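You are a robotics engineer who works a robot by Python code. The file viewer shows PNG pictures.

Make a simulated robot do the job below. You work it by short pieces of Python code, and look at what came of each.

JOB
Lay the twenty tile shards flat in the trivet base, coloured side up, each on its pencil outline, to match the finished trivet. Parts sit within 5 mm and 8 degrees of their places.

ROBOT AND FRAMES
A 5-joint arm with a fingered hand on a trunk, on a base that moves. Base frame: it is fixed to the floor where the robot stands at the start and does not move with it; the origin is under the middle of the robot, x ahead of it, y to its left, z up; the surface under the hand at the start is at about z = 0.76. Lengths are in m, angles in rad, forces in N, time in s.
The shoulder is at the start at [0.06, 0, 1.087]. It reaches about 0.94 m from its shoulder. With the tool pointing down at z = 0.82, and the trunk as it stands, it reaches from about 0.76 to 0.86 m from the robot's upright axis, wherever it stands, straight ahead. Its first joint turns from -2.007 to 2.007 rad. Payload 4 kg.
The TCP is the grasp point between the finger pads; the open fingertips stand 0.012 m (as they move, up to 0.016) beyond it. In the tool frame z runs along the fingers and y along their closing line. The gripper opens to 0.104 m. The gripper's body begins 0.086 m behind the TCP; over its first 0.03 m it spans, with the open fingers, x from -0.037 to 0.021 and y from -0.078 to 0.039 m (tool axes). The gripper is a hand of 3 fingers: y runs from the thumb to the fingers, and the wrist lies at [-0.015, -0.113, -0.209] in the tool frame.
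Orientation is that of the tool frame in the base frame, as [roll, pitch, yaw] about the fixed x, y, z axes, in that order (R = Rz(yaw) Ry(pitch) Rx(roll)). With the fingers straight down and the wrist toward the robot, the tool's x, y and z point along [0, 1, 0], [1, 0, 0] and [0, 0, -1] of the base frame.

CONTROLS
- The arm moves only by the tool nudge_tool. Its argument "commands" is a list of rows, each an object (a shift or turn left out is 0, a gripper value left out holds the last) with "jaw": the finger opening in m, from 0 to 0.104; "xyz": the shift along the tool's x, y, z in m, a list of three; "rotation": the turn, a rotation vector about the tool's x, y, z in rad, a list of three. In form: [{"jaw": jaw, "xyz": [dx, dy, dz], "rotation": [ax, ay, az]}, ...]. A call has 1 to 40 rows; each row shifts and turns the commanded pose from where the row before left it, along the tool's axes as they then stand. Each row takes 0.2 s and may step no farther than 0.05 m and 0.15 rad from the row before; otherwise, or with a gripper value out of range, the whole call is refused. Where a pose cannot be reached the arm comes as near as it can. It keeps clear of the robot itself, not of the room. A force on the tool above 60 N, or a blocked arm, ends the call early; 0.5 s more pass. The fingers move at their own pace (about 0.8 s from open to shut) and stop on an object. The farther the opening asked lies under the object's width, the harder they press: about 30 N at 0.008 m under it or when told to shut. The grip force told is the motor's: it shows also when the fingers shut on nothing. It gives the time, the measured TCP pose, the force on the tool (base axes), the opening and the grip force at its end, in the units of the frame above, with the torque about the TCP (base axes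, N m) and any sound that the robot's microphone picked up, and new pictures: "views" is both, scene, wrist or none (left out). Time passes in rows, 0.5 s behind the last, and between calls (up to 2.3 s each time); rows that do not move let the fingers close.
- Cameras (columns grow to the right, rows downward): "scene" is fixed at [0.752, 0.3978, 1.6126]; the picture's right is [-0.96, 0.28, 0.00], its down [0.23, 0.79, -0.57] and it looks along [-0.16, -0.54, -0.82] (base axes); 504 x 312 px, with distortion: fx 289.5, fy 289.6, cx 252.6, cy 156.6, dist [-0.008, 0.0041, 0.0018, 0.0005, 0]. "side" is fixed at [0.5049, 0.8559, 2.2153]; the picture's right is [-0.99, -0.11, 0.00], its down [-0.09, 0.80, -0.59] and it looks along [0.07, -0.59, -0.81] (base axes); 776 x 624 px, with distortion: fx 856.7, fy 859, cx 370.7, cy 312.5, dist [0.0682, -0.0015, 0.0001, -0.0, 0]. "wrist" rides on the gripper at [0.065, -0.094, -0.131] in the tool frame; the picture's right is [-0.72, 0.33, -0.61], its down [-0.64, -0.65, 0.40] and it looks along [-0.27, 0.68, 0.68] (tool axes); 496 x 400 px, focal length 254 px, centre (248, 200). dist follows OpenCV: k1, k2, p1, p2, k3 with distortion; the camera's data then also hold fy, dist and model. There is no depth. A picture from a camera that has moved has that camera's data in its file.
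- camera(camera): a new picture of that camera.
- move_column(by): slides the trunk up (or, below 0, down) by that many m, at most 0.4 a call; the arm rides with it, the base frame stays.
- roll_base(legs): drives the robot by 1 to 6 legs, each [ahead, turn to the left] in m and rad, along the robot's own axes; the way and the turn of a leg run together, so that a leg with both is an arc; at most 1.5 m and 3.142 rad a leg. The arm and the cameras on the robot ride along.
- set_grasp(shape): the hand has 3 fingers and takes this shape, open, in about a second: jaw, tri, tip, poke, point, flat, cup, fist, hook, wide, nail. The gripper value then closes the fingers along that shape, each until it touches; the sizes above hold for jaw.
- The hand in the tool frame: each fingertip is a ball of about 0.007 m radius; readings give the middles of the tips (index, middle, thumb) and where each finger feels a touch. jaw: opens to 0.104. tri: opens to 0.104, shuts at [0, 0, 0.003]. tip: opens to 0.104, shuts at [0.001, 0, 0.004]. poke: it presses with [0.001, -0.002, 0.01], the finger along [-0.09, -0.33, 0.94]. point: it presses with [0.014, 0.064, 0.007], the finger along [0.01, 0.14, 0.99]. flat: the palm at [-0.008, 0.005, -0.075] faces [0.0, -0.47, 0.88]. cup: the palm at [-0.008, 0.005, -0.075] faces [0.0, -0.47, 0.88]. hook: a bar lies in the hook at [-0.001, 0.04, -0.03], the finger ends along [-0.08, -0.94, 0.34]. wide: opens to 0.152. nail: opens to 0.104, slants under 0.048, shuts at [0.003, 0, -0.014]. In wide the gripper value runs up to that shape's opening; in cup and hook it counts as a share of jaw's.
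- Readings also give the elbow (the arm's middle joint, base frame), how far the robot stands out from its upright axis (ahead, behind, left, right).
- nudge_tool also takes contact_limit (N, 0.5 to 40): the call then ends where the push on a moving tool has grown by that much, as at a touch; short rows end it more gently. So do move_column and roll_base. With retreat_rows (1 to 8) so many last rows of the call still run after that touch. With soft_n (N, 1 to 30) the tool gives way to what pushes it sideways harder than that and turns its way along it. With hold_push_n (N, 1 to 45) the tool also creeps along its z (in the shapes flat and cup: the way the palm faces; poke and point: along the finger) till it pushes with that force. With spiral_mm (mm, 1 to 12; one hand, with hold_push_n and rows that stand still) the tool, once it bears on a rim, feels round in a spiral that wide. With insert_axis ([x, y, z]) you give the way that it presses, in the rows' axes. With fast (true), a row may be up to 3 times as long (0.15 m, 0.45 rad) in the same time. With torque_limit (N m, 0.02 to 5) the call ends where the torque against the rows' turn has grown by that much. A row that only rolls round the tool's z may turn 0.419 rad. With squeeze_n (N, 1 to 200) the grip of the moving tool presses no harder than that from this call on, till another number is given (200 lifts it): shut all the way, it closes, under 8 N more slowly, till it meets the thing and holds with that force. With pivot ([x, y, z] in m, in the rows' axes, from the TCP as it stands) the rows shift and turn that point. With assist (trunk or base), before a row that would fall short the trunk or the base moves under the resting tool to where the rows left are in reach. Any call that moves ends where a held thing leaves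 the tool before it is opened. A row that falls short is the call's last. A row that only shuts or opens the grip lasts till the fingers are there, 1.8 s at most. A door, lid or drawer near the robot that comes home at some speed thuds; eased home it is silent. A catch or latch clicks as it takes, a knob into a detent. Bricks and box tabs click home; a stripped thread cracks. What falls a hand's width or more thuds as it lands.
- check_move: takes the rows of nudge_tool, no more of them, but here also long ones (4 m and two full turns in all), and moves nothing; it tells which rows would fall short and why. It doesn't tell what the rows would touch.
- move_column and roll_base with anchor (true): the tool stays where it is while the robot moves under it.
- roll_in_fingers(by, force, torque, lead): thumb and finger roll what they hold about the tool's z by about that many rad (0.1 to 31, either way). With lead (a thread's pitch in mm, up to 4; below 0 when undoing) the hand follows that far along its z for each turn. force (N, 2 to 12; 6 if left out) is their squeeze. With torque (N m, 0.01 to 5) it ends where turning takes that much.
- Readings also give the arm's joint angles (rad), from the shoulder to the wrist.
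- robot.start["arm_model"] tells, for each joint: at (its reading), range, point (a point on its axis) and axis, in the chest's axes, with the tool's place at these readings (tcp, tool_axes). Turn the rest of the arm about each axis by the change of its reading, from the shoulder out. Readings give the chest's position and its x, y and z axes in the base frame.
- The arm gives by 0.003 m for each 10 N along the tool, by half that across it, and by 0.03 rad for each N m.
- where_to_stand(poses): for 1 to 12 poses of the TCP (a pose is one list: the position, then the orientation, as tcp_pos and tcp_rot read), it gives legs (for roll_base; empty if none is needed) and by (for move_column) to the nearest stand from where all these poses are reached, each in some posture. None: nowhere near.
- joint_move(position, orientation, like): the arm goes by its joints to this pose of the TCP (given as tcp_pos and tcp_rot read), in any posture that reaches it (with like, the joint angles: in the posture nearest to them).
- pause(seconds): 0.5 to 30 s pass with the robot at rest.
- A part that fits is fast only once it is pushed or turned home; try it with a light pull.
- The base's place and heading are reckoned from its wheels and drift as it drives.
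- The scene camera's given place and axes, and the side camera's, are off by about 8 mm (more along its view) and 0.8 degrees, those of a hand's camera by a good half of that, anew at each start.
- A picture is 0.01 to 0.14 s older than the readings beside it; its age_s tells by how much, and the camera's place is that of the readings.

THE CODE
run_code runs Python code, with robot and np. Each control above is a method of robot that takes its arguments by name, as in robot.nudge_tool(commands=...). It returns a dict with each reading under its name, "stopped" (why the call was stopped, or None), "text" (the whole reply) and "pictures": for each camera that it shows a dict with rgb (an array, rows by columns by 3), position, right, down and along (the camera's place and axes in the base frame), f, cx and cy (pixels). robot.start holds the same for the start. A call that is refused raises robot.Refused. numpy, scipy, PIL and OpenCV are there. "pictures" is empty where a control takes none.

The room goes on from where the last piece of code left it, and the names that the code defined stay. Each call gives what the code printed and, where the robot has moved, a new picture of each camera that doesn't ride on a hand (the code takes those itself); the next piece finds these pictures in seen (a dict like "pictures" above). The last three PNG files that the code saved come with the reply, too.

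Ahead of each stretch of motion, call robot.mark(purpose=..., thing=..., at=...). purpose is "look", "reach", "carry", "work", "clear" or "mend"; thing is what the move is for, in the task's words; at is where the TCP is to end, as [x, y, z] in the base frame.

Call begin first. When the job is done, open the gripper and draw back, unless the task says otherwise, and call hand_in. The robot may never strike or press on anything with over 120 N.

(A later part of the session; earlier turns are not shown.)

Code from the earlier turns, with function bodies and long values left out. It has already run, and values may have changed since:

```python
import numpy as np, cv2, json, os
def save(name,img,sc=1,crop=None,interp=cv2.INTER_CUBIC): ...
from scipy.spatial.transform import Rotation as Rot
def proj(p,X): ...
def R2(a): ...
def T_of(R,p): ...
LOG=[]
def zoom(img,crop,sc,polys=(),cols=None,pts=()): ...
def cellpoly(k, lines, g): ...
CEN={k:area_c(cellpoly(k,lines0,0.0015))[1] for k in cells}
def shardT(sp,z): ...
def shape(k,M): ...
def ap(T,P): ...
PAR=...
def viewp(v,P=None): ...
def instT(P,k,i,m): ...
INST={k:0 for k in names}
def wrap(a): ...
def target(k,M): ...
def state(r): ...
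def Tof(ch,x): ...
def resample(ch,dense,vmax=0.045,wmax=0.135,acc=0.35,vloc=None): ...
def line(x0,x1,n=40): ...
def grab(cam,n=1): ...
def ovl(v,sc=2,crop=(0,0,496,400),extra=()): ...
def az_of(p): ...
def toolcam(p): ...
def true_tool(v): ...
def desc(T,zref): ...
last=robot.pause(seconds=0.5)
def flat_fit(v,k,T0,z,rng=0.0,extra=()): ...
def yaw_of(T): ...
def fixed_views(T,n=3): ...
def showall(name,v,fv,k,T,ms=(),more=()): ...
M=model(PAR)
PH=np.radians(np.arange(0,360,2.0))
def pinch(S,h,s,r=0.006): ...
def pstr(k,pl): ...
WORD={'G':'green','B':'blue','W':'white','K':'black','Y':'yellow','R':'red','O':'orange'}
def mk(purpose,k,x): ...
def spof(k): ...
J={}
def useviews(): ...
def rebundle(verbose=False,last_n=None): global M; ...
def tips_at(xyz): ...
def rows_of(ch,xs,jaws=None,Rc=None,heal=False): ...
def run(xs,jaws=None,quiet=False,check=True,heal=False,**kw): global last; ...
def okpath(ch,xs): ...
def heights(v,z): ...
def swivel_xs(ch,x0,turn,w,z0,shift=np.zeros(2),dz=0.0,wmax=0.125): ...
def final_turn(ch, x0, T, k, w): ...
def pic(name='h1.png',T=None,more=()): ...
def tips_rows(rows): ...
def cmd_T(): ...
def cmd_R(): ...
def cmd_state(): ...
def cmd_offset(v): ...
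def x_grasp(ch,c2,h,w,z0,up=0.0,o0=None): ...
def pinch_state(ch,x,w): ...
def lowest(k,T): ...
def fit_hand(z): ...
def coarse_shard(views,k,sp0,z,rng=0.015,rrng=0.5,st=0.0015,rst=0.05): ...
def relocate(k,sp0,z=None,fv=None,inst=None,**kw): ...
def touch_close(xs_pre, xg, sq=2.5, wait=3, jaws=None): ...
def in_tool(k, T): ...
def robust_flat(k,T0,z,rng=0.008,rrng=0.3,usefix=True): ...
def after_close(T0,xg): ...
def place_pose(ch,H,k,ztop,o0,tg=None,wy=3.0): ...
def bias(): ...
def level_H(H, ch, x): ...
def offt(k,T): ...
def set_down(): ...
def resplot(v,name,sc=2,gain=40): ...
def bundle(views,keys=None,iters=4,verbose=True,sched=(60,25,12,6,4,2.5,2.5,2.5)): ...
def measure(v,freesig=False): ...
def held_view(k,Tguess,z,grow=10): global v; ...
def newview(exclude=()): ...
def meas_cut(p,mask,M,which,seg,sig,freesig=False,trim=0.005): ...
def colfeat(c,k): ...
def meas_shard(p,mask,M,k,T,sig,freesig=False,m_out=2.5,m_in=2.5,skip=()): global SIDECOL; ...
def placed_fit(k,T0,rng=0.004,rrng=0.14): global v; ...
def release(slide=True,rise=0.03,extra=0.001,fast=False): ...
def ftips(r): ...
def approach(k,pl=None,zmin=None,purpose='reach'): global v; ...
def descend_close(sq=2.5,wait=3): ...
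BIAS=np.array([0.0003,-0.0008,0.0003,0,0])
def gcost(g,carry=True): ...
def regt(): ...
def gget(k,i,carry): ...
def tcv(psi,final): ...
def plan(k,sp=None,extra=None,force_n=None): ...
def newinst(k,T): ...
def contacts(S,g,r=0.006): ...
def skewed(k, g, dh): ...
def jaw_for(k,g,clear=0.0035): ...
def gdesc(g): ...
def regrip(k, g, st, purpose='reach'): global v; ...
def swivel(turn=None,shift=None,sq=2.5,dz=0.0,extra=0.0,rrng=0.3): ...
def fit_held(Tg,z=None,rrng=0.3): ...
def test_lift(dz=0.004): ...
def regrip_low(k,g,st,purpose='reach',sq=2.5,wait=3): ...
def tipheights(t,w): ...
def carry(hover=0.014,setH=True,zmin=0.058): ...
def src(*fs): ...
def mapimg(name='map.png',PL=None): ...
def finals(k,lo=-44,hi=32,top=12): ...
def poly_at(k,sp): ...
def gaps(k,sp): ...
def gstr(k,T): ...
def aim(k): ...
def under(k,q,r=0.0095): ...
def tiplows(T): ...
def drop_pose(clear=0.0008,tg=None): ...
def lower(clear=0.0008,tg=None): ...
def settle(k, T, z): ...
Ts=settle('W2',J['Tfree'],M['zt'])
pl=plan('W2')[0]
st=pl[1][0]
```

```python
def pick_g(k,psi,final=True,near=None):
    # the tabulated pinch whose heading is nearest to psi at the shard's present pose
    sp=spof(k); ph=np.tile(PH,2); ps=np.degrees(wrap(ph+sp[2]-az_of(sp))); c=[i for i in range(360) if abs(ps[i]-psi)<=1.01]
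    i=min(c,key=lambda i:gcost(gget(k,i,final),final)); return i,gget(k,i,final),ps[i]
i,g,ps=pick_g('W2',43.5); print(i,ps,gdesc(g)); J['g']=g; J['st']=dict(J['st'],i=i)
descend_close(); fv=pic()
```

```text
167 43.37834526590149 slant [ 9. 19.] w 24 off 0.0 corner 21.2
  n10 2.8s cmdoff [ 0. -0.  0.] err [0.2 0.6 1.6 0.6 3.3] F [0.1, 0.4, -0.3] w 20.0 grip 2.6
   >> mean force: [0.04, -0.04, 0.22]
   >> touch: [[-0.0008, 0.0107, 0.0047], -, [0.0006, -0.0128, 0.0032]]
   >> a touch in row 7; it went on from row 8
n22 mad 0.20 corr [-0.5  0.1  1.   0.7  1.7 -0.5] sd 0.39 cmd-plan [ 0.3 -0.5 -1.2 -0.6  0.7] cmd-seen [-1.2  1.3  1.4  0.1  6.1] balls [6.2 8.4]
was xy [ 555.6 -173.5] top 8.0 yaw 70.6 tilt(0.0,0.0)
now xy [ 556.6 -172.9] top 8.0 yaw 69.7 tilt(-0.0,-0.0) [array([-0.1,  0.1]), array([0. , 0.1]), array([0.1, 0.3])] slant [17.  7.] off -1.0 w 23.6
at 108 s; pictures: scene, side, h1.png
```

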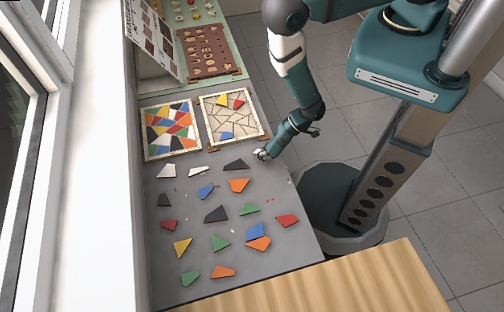

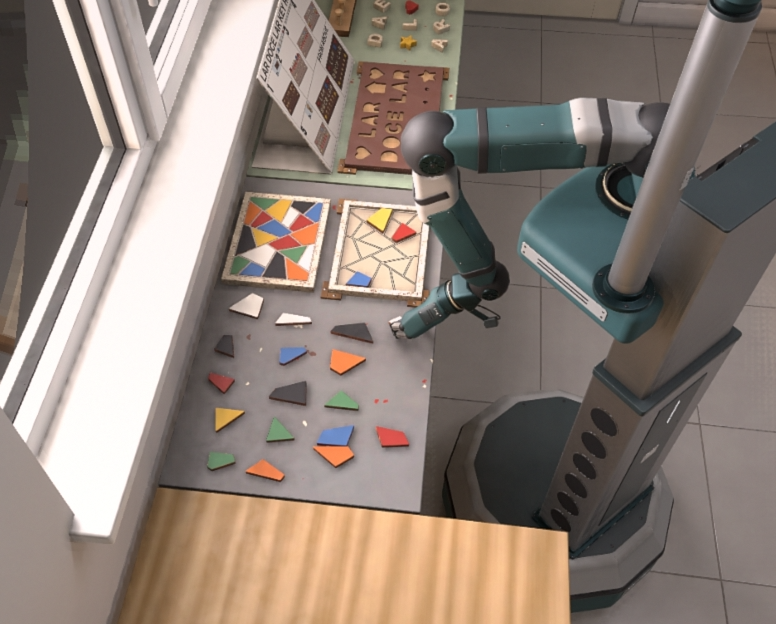

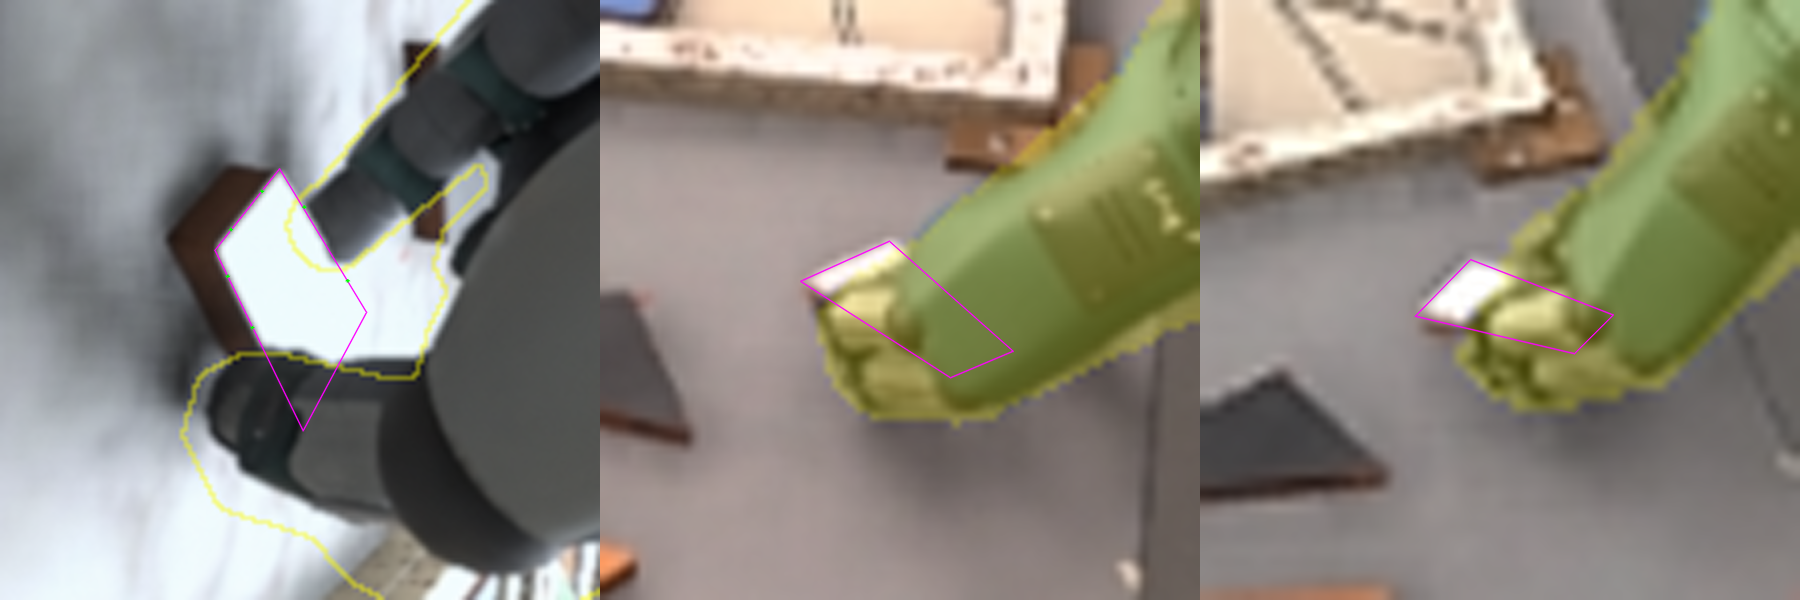

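```python
swivel(); fv=pic()
```

```text
sweep room 30.5
turn -37.9 shift [0. 0.] psi end 6
  n9 2.1s cmdoff [-1.  0. -0.] err [ 0.  -0.3  1.5  1.3 -2.7] F [0.5, -1.0, 2.2] w 20.1 grip 2.5
   >> touch: [[-0.0001, 0.013, 0.0055], -, [-0.0005, -0.0115, 0.004]]
n43 mad 0.20 corr [ 0.8  2.9 -0.5  1.6  0.6 -2.3] sd 0.12 balls [6.5 8.3] cmd-seen [ 0.8  0.3  0.5 -1.   7.5]
expect xy [ 557.2 -173.5] top 8.0 yaw 31.8 tilt(-0.0,-0.0)
free   xy [ 555.8 -174. ] top 8.0 yaw 32.9 tilt(0.1,0.1) [array([ 0., -0.]), array([ 0.1, -0.1]), array([-1.3,  1.4]), array([-0.1,  0.1])]
flat   xy [ 555.8 -173.9] top 8.0 yaw 32.9 tilt(0.0,-0.0) [array([ 0., -0.]), array([ 0. , -0.1]), array([-1.4,  1.2]), array([-0.1,  0. ])] slant [18.  9.] off 0.6 w 23.4
still needs -1.1
at 110 s; pictures: scene, side, h1.png
```

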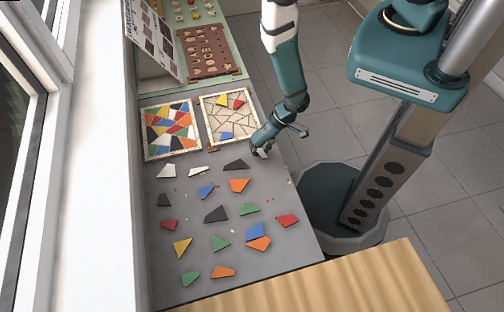

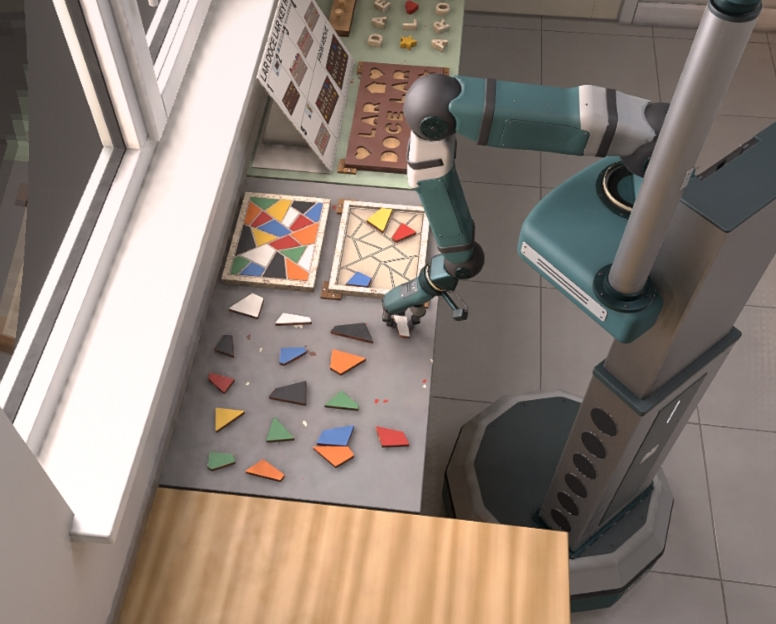

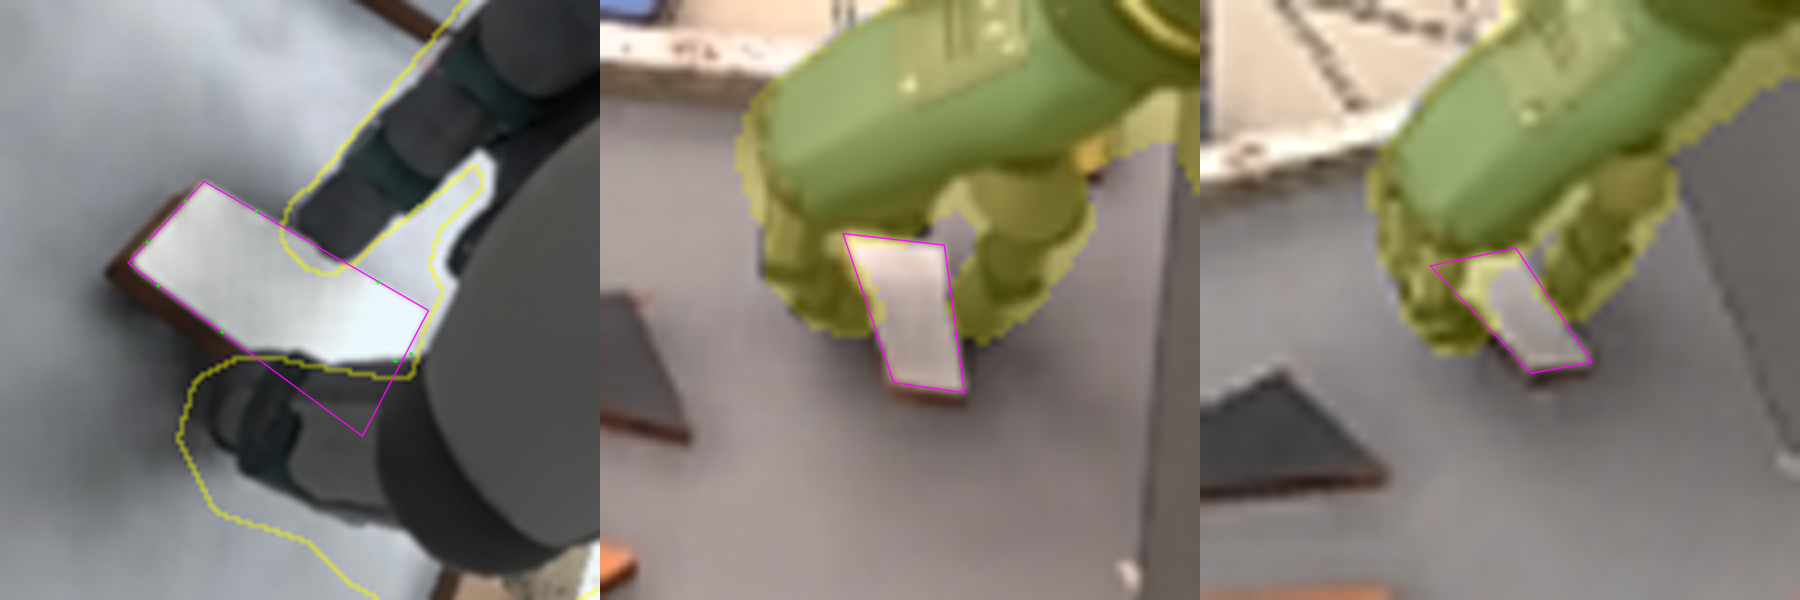

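```python
carry(hover=0.015); print('gaps',gstr('W2',J['T'])); fv=pic(more=[('W2',shardT(target('W2',M),M['zf']+M['th']+0.015))]); xp=drop_pose()
```

```text
plan xy [ 602.5 -433.5] top 23.0 yaw 0.1 tilt(-0.0,-0.0)
  n17 3.0s cmdoff [ 0. -0.  0.] err [-16.9 102.9  26.1  -0.7   6.7] F [0.6, -0.2, 0.6] w 5.0 grip 0.2
   >> stopped in row 13: the held thing left the tool; the commanded pose is now the measured one
Traceback (most recent call last):
  File "code81", line 1, in <module>
    carry(hover=0.015); print('gaps',gstr('W2',J['T'])); fv=pic(more=[('W2',shardT(target('W2',M),M['zf']+M['th']+0.015))]); xp=drop_pose()
    ~~~~~^^^^^^^^^^^^^
  File "code65", line 16, in carry
    r=run(np.r_[pre[:-1],xs] if len(pre)>1 else xs,heal=True); assert r['stopped'] is None,r['stopped']
                                                                      ^^^^^^^^^^^^^^^^^^^^
AssertionError: stopped in row 13: the held thing left the tool; the commanded pose is now the measured one
at 113 s; pictures: scene, side
```

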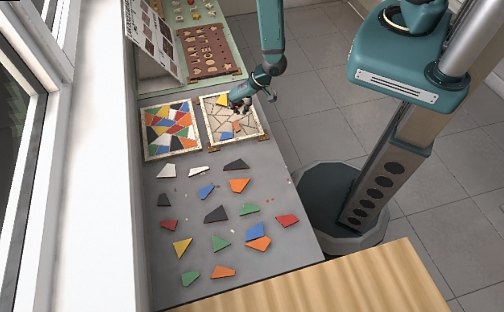

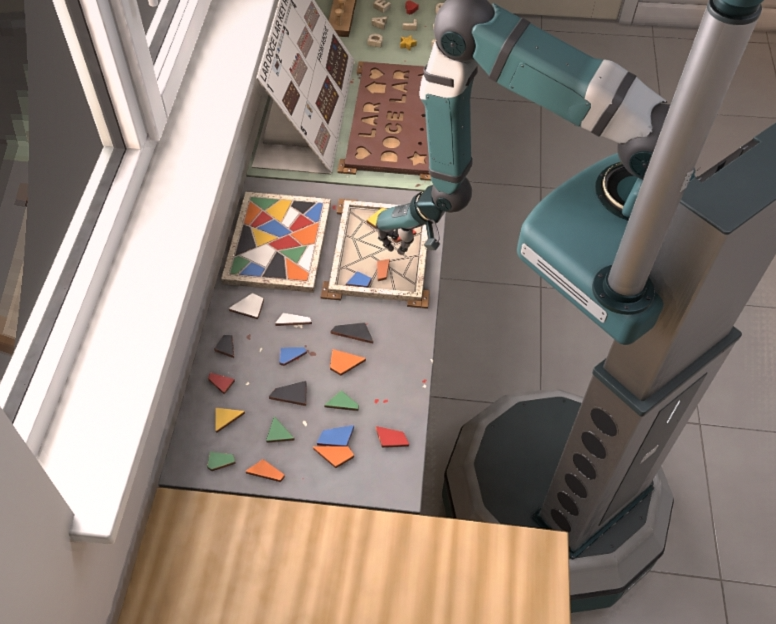

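```python
print(last['text'])
INST.pop('W2',None); v=newview(); print(v['q'])
ps=grab('side',4); pc=grab('scene',4)
save('a.png',ovl(v,2)); save('b.png',np.hstack([zoom(ps['rgb'],(315,190,445,320),6),zoom(pc['rgb'],(185,80,280,175),8)[:760].repeat(1,0)[:760][:,:760]][0:1]))
save('c.png',zoom(pc['rgb'],(185,80,280,175),8))
```

```text
time_s: 112.7
tcp_pos: [0.5856, -0.3297, 0.8233]
tcp_rot: [-3.124, 0.078, 1.297]
wrist_force: [0.6, -0.2, 0.6]
ft_torque: [-0.03, -0.03, 0.01]
gripper_width: 0.005
gripper_force: 0.2
shape: tip
fingertips: [[0.0009, 0.0106, 0.0041], [-0.0084, -0.0038, -0.0472], [0.0002, -0.0114, 0.0042]]
joint angles: [-0.403, 1.182, 0.0, 2.084, 0.0, -0.754, -0.129]
elbow: [0.4862, -0.3018, 1.3914]
joints allow a turn about the tool's z of: [0.0, 0.0]
trunk travel left (down, up): [-0.811, 0.179]
robot x, y, heading: [0.1378, -0.1388, -0.783]
stands out: [0.497, 0.286, 0.326, 0.326]
chest position: [0.1405, -0.1374, 1.297]
chest axes: [[0.7086, -0.7057, 0.0009], [0.7057, 0.7086, -0.0014], [0.0003, 0.0016, 1.0]]
stopped in row 13: the held thing left the tool; the commanded pose is now the measured one
n52 mad 0.18 corr [-0.2  0.  -1.1  1.3 -1.  -1.4] sd 0.11
at 113 s; pictures: a.png, b.png, c.png
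```

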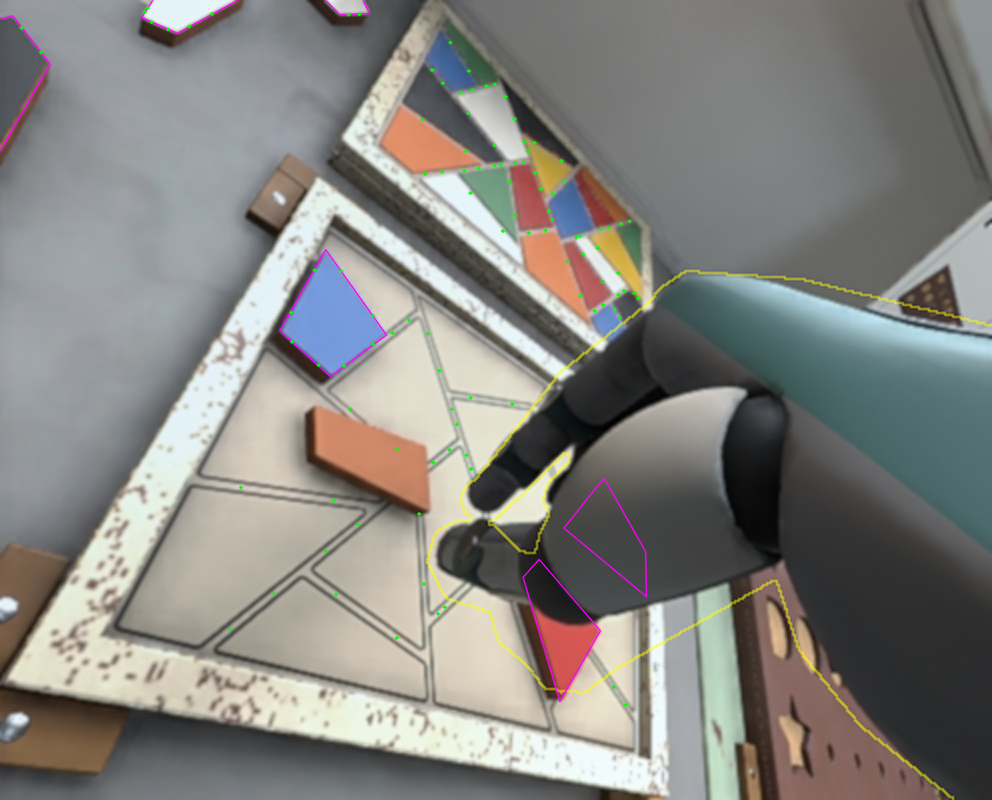

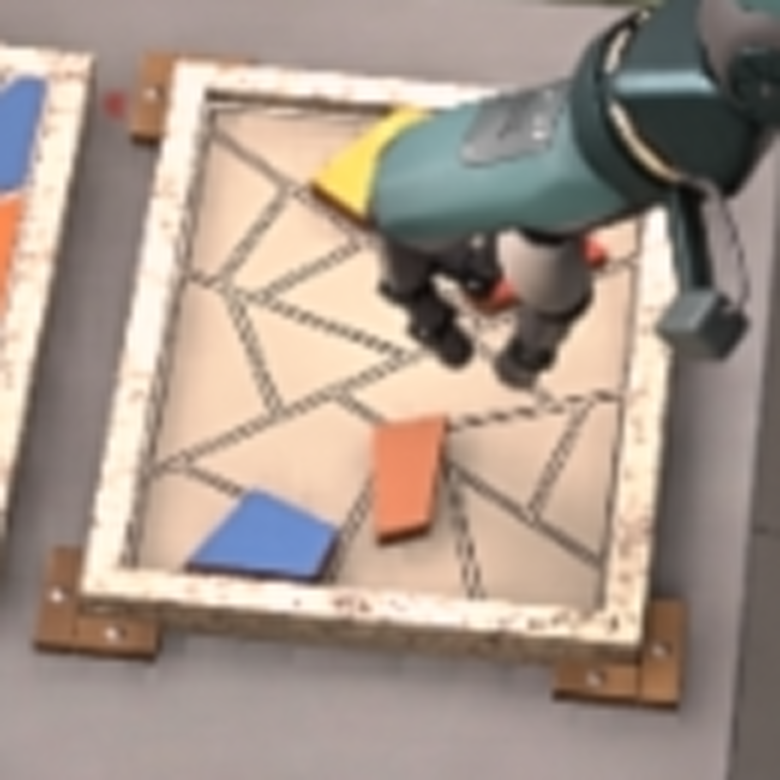

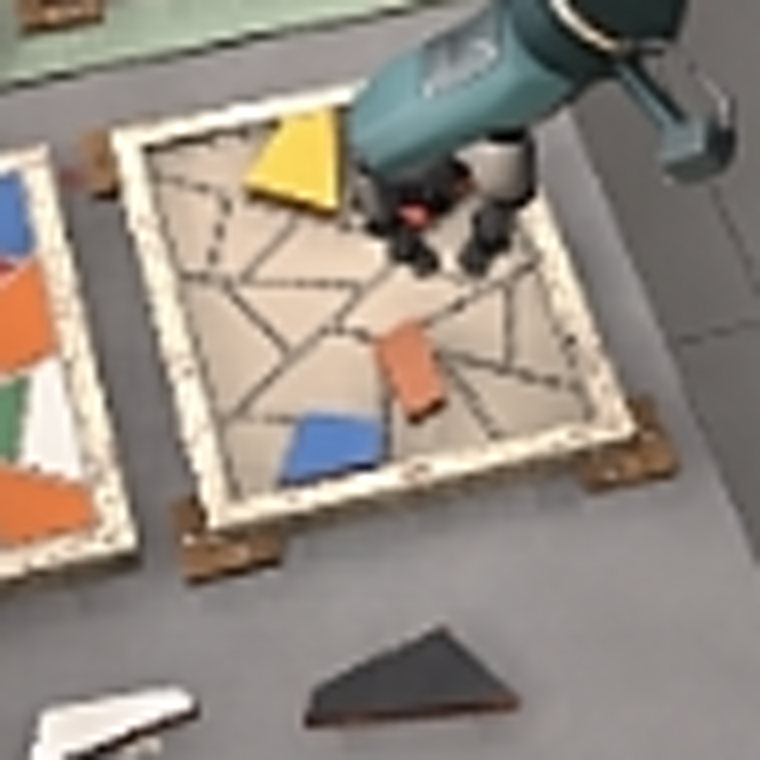

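```python
import linecache,re
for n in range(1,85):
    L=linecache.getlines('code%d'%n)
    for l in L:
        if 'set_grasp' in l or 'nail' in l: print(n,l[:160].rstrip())
xs,r=LOG[-1]; print(np.c_[xs[:,:2],xs[:,2]-M['zt']].round(3))
for i,(xs,r) in enumerate(LOG):
    if r['gripper_force']>2:
        t=[l for l in r['text'].split('\n') if l.startswith('touch')]; T=Tof(state(r)[0],xs[-1])
        print(i,'t%.0f'%r['time_s'],'z %.1f'%((xs[-1][2]-M['zt'])*1e3),'tilt %.0f'%np.degrees(np.arcsin(T[2,0])),'w %.1f'%(r['gripper_width']*1e3),r['gripper_force'],'Fz',r['wrist_force'][2],(np.array(r['fingertips'])[[0,2]]*1e3).round(1).tolist(),t[0][6:] if t else '')
p=grab('wrist',8); g_=np.clip(p['rgb']/255,0,1)**0.5*255
save('a.png',zoom(g_,(195,195,295,305),9))
```

```text
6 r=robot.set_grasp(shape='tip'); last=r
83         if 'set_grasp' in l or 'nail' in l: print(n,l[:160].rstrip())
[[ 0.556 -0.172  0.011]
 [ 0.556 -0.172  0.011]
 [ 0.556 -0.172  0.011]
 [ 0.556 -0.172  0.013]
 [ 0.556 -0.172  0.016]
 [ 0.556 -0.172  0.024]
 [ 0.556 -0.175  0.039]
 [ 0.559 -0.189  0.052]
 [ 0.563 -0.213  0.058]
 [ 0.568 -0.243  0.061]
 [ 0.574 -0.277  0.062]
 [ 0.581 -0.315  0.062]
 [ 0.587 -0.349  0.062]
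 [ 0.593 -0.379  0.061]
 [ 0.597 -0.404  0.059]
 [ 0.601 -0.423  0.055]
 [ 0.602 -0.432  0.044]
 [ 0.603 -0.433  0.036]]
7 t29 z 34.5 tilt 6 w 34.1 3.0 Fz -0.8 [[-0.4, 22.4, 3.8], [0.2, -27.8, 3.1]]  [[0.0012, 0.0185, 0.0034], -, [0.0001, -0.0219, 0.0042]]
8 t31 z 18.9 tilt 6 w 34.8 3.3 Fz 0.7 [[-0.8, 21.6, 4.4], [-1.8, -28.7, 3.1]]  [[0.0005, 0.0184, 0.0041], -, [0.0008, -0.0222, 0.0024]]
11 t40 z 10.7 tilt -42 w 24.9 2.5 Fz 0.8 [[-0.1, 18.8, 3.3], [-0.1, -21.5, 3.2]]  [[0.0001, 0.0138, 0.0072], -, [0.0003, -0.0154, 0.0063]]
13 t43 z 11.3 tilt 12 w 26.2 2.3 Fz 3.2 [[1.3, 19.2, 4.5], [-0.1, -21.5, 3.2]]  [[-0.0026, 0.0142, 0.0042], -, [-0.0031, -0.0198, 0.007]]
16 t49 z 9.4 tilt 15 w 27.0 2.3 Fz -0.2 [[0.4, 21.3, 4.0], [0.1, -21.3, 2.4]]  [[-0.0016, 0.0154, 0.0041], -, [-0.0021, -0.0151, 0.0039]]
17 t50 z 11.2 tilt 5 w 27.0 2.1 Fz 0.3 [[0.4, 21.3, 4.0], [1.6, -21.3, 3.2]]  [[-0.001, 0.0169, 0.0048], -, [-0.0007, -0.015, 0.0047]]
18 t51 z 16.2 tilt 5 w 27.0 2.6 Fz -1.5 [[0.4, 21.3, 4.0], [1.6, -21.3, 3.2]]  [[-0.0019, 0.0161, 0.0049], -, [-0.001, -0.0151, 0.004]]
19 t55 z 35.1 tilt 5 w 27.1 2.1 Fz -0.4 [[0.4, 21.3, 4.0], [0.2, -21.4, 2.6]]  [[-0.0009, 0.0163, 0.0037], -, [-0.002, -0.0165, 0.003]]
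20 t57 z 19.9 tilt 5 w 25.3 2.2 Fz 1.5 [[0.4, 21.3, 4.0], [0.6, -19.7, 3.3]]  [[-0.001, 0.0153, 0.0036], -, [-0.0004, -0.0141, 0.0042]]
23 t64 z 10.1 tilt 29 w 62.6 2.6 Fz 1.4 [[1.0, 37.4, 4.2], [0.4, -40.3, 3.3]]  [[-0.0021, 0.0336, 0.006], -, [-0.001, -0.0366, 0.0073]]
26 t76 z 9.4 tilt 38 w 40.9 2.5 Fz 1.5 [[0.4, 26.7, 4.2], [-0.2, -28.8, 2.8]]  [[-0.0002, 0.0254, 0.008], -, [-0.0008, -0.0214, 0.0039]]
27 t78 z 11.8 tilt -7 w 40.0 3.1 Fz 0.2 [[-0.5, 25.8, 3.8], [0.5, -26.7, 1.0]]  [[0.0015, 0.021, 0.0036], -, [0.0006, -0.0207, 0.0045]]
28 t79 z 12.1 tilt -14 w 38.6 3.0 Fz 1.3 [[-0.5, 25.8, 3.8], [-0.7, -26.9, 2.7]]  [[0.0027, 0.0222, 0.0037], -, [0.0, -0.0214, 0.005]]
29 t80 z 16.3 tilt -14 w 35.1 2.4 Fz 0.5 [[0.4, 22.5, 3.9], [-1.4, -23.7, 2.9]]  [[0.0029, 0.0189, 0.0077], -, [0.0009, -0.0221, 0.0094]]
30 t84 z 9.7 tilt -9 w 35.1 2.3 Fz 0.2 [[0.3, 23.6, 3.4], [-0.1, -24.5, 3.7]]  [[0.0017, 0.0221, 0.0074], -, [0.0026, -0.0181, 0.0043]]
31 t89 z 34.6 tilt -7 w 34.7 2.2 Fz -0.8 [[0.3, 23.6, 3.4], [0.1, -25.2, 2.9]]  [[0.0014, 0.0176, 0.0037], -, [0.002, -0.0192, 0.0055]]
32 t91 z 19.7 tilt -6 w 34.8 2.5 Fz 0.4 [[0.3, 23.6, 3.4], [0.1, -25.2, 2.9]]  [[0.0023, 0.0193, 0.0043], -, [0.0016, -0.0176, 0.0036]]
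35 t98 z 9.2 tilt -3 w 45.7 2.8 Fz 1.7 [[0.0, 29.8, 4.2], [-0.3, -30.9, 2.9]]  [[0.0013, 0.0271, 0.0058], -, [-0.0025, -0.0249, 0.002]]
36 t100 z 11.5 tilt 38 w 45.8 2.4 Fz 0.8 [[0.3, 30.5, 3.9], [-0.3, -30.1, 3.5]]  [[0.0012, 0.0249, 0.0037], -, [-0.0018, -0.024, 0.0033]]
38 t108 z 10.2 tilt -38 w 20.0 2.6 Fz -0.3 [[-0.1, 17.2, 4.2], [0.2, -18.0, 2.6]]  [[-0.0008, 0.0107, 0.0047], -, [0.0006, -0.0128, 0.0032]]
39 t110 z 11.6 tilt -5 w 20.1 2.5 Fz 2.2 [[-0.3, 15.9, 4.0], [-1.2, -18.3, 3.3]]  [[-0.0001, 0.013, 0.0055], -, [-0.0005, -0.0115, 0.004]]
at 113 s; pictures: a.png
```

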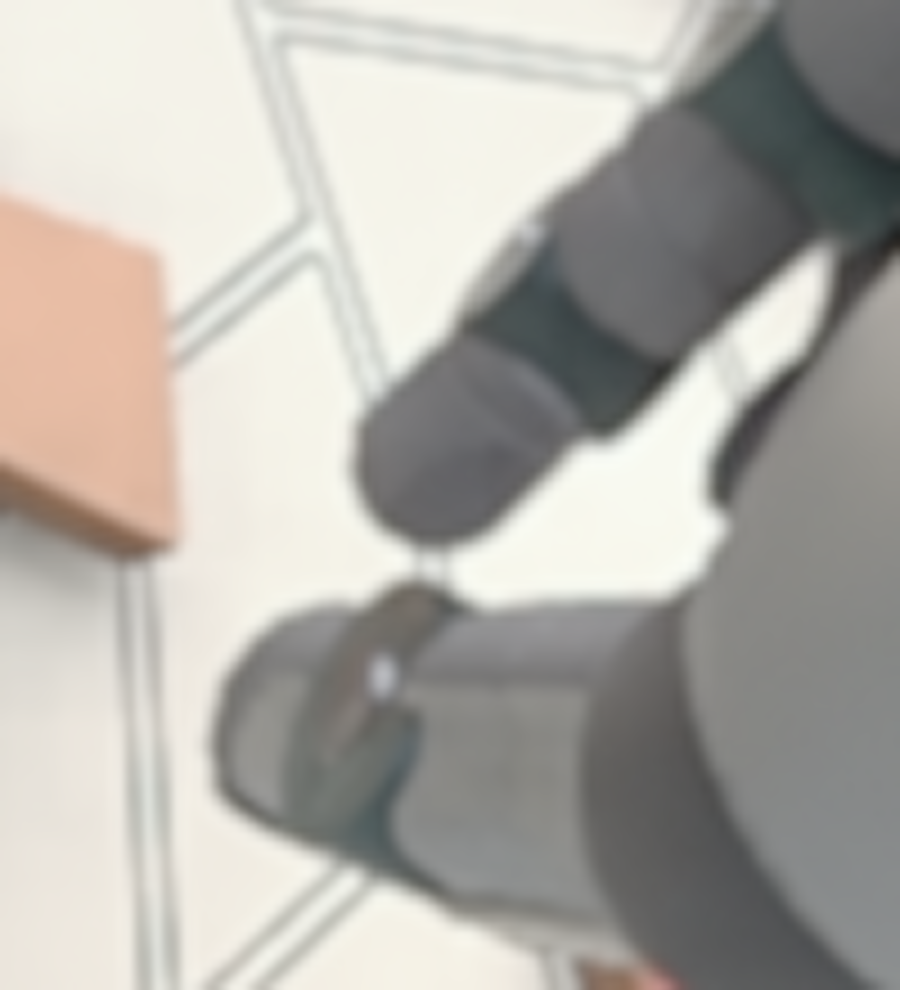

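```python
def shape(k,M):
    if len(k)==3: return ((cellpoly(k[1:],M['lines'],M['g'])-CEN[k[1:]])*[1,-1])[::-1]
    return cellpoly(k,M['lines'],M['g'])-CEN[k]
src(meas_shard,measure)
fv=fixed_views(true_tool(v)); k='OW2'
sp=coarse_shard([(viewp(v),v['mask'],0.85)]+fv,k,np.array([0.612,-0.305,0.0]),M['zf']+M['th'],rng=0.014,rrng=3.14,st=0.002,rst=0.07); print(sp)
T,sd,ms=flat_fit(v,k,shardT(sp,0),M['zf']+M['th'],extra=fv); print(desc(T,M['zf']),sd.round(4),[e['res'].round(1) for e in ms]); showall('a.png',v,fv,k,T,ms); TW=T; print((shape(k,M)*1e3).round(1))
```

```text
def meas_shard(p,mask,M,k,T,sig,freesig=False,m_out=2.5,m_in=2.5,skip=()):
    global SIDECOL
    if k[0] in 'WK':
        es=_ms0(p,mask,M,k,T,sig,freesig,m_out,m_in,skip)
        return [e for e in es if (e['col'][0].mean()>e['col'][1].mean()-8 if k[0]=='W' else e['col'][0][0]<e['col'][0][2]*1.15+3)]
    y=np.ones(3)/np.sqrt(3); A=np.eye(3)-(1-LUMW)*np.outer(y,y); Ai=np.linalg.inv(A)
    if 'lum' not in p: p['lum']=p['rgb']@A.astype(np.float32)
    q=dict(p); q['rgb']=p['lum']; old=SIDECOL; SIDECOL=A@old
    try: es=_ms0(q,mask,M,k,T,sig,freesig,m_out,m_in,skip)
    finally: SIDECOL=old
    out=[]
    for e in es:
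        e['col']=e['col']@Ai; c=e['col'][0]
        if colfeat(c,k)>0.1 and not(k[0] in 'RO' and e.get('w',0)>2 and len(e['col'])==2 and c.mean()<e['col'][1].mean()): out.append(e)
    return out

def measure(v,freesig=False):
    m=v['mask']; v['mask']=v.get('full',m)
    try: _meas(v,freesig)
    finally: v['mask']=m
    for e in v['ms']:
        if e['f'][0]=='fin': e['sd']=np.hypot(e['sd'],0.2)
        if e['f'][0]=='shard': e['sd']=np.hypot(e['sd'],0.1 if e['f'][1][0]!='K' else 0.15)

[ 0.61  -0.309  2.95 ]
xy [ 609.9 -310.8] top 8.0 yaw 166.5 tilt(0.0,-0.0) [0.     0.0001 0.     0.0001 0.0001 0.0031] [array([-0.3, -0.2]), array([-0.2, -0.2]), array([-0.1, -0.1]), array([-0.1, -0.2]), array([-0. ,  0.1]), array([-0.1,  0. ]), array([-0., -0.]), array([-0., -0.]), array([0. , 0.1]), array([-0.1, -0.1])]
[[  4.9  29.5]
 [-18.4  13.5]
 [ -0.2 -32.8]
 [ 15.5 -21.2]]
at 113 s; pictures: a.png
```

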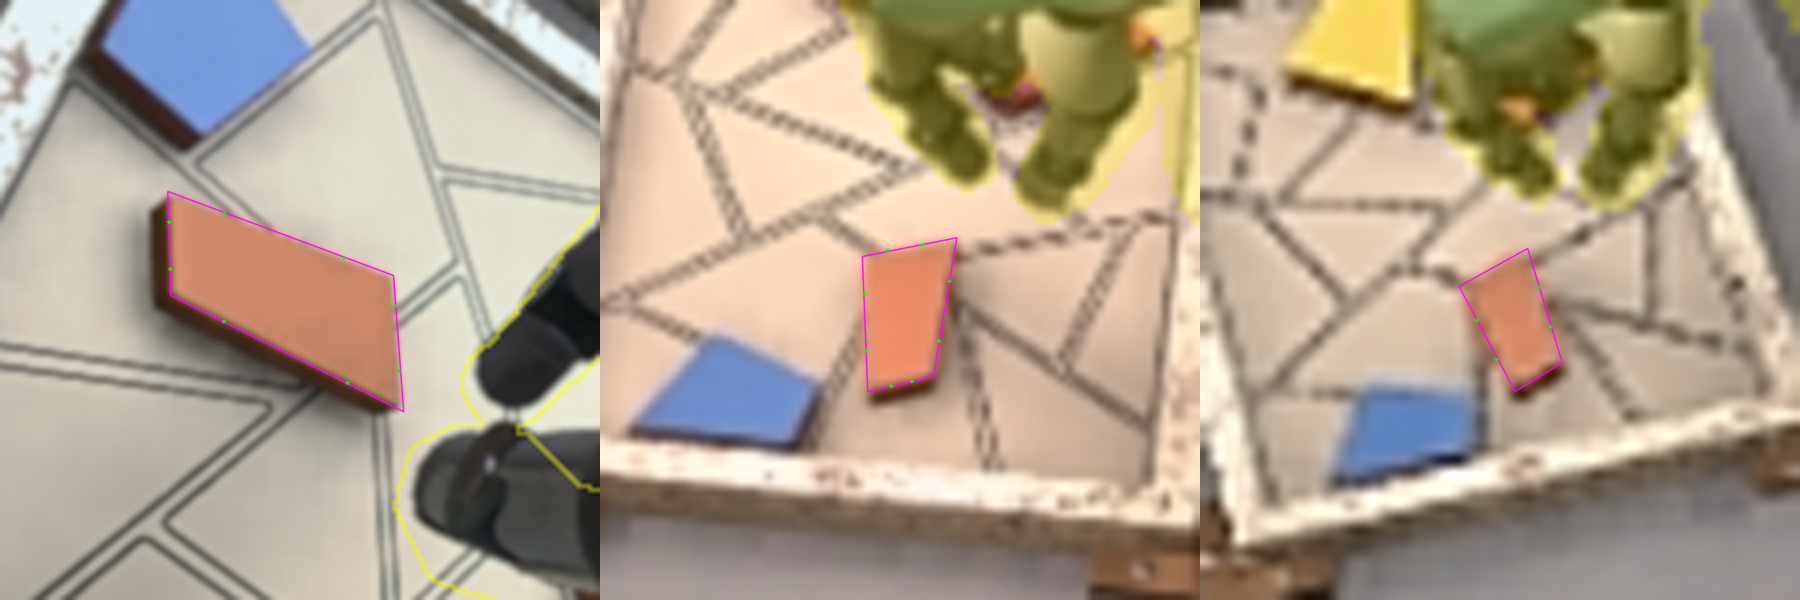

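```python
WORD['O2']=WORD['O']
def mk(purpose,k,x): robot.mark(purpose=purpose,thing=WORD[k[-2]]+' tile shard',at=[round(float(a),4) for a in x[:3]])
k='OW2'; spW=np.r_[TW[:2,3],yaw_of(TW)]; g=pinch(shape(k,M),np.radians(16.6+180),0.0); print(gdesc(g),np.degrees(wrap(g['h']+spW[2]-az_of(spW))))
ch,x0=cmd_state(); xg=x_grasp(ch,spW[:2]+R2(spW[2])@g['mid'],g['h']+spW[2],g['w'],M['zf'])+BIAS
mk('mend',k,xg); r=robot.set_grasp(shape='nail'); last=r; print(r['fingertips'],r['gripper_width'],r['time_s'])
x1=xg+[0,0,0.012,0,0]; xs=resample(ch,line(x0,x1,20),vmax=0.012,acc=0.5); run(xs,[None,0.034]+[None]*(len(xs)-2),heal=True,squeeze_n=200); print(last['fingertips'])
p=grab('wrist',6); g_=np.clip(p['rgb']/255,0,1)**0.6*255; ps=grab('side',4); pc=grab('scene',4)
save('a.png',np.hstack([zoom(g_,(185,175,335,345),5),zoom(ps['rgb'],(345,215,430,300),10)]))
```

```text
slant [ 5. -5.] w 23 off -0.5 corner 17.7 19.947372453785484
[[-0.0002, 0.0556, 0.0031], [-0.0087, -0.0034, -0.0469], [-0.0002, -0.057, 0.0025]] 0.0921 113.6
  n5 1.8s cmdoff [-1.  1.  1.] err [-0.4 -0.3 -1.  -0.6 -3. ] F [0.8, 0.7, 0.3] w 34.3 grip 11.0
[[0.0023, 0.0215, -0.016], [-0.0084, -0.0025, -0.0475], [0.0006, -0.0235, -0.0163]]
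at 115 s; pictures: scene, side, a.png
```

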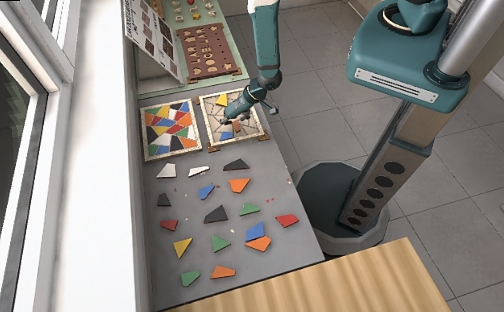

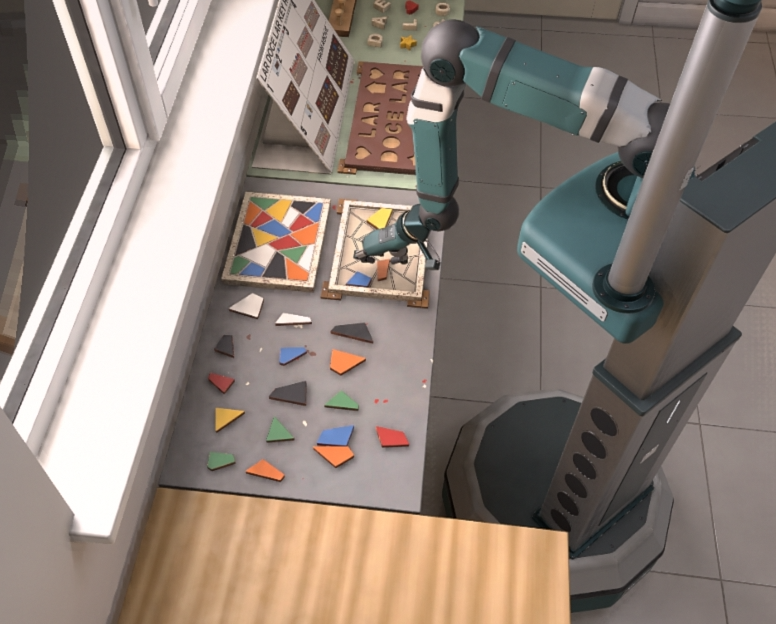

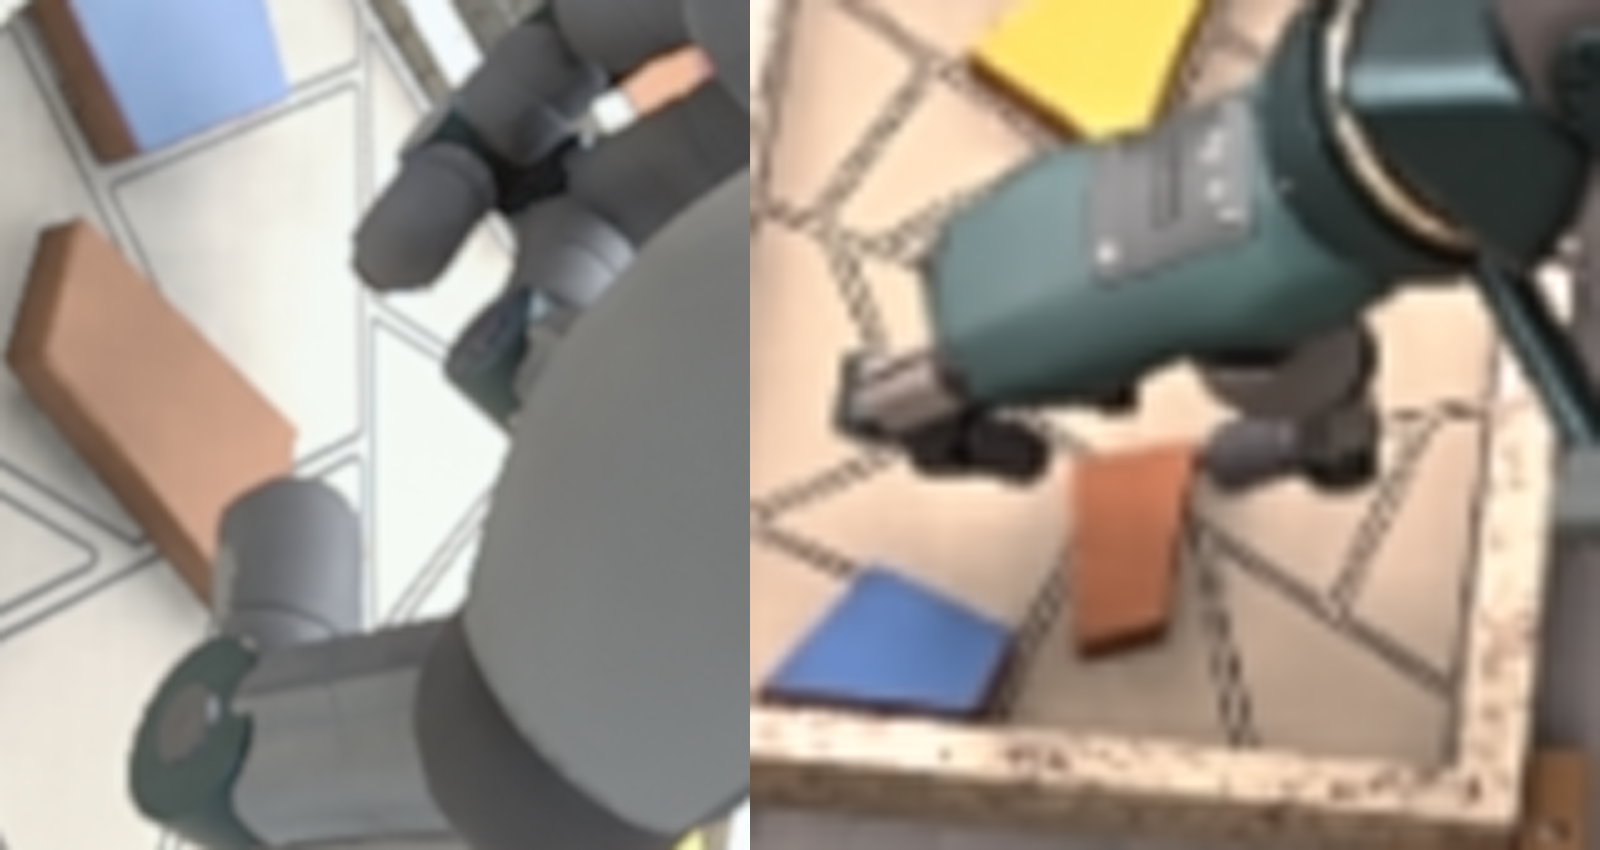

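```python
p=grab('wrist',16); pc_=toolcam(p); ft=np.array(last['fingertips'])
g_=np.clip(p['rgb']/140,0,1)**0.7*255
def circ(c,r,a,b): 
    t=np.linspace(0,2*np.pi,40)[:,None]; return c+r*(np.cos(t)*np.array(a)+np.sin(t)*np.array(b))
def ballsil(pc,c,r):
    d=c-pc['position']; d/=np.linalg.norm(d); a=np.cross(d,[1,0,0]); a/=np.linalg.norm(a); return proj(pc,circ(c,r,a,np.cross(d,a)))
ax=lambda c:[proj(pc_,np.array([c,c+e*0.008])) for e in np.eye(3)]
pl=[ballsil(pc_,ft[0],0.006),ballsil(pc_,ft[2],0.007)]+ax(ft[0])+ax(ft[2]); cols=[(255,0,255)]*2+[(255,0,0),(0,255,0),(0,0,255)]*2
save('a.png',np.hstack([zoom(g_,(245,195,295,245),16),zoom(g_,(245,195,295,245),16,pl,cols)])); save('b.png',np.hstack([zoom(g_,(215,260,265,310),16),zoom(g_,(215,260,265,310),16,pl,cols)]))
print(last['text'])
```

```text
time_s: 115.4
tcp_pos: [0.6111, -0.3109, 0.794]
tcp_rot: [-3.114, 0.266, 1.635]
wrist_force: [0.8, 0.7, 0.3]
ft_torque: [-0.01, -0.03, 0.02]
gripper_width: 0.0343
gripper_force: 11.0
shape: nail
fingertips: [[0.0023, 0.0215, -0.016], [-0.0084, -0.0025, -0.0475], [0.0006, -0.0235, -0.0163]]
joint angles: [-0.494, 1.276, 0.0, 1.977, 0.0, -0.775, -0.438]
elbow: [0.5026, -0.2797, 1.3591]
joints allow a turn about the tool's z of: [0.0, 0.0]
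trunk travel left (down, up): [-0.811, 0.179]
robot x, y, heading: [0.1378, -0.1389, -0.783]
stands out: [0.496, 0.286, 0.326, 0.326]
chest position: [0.1389, -0.1386, 1.2968]
chest axes: [[0.7085, -0.7058, 0.0], [0.7058, 0.7085, -0.0002], [0.0001, 0.0001, 1.0]]
at 115 s; pictures: a.png, b.png
```

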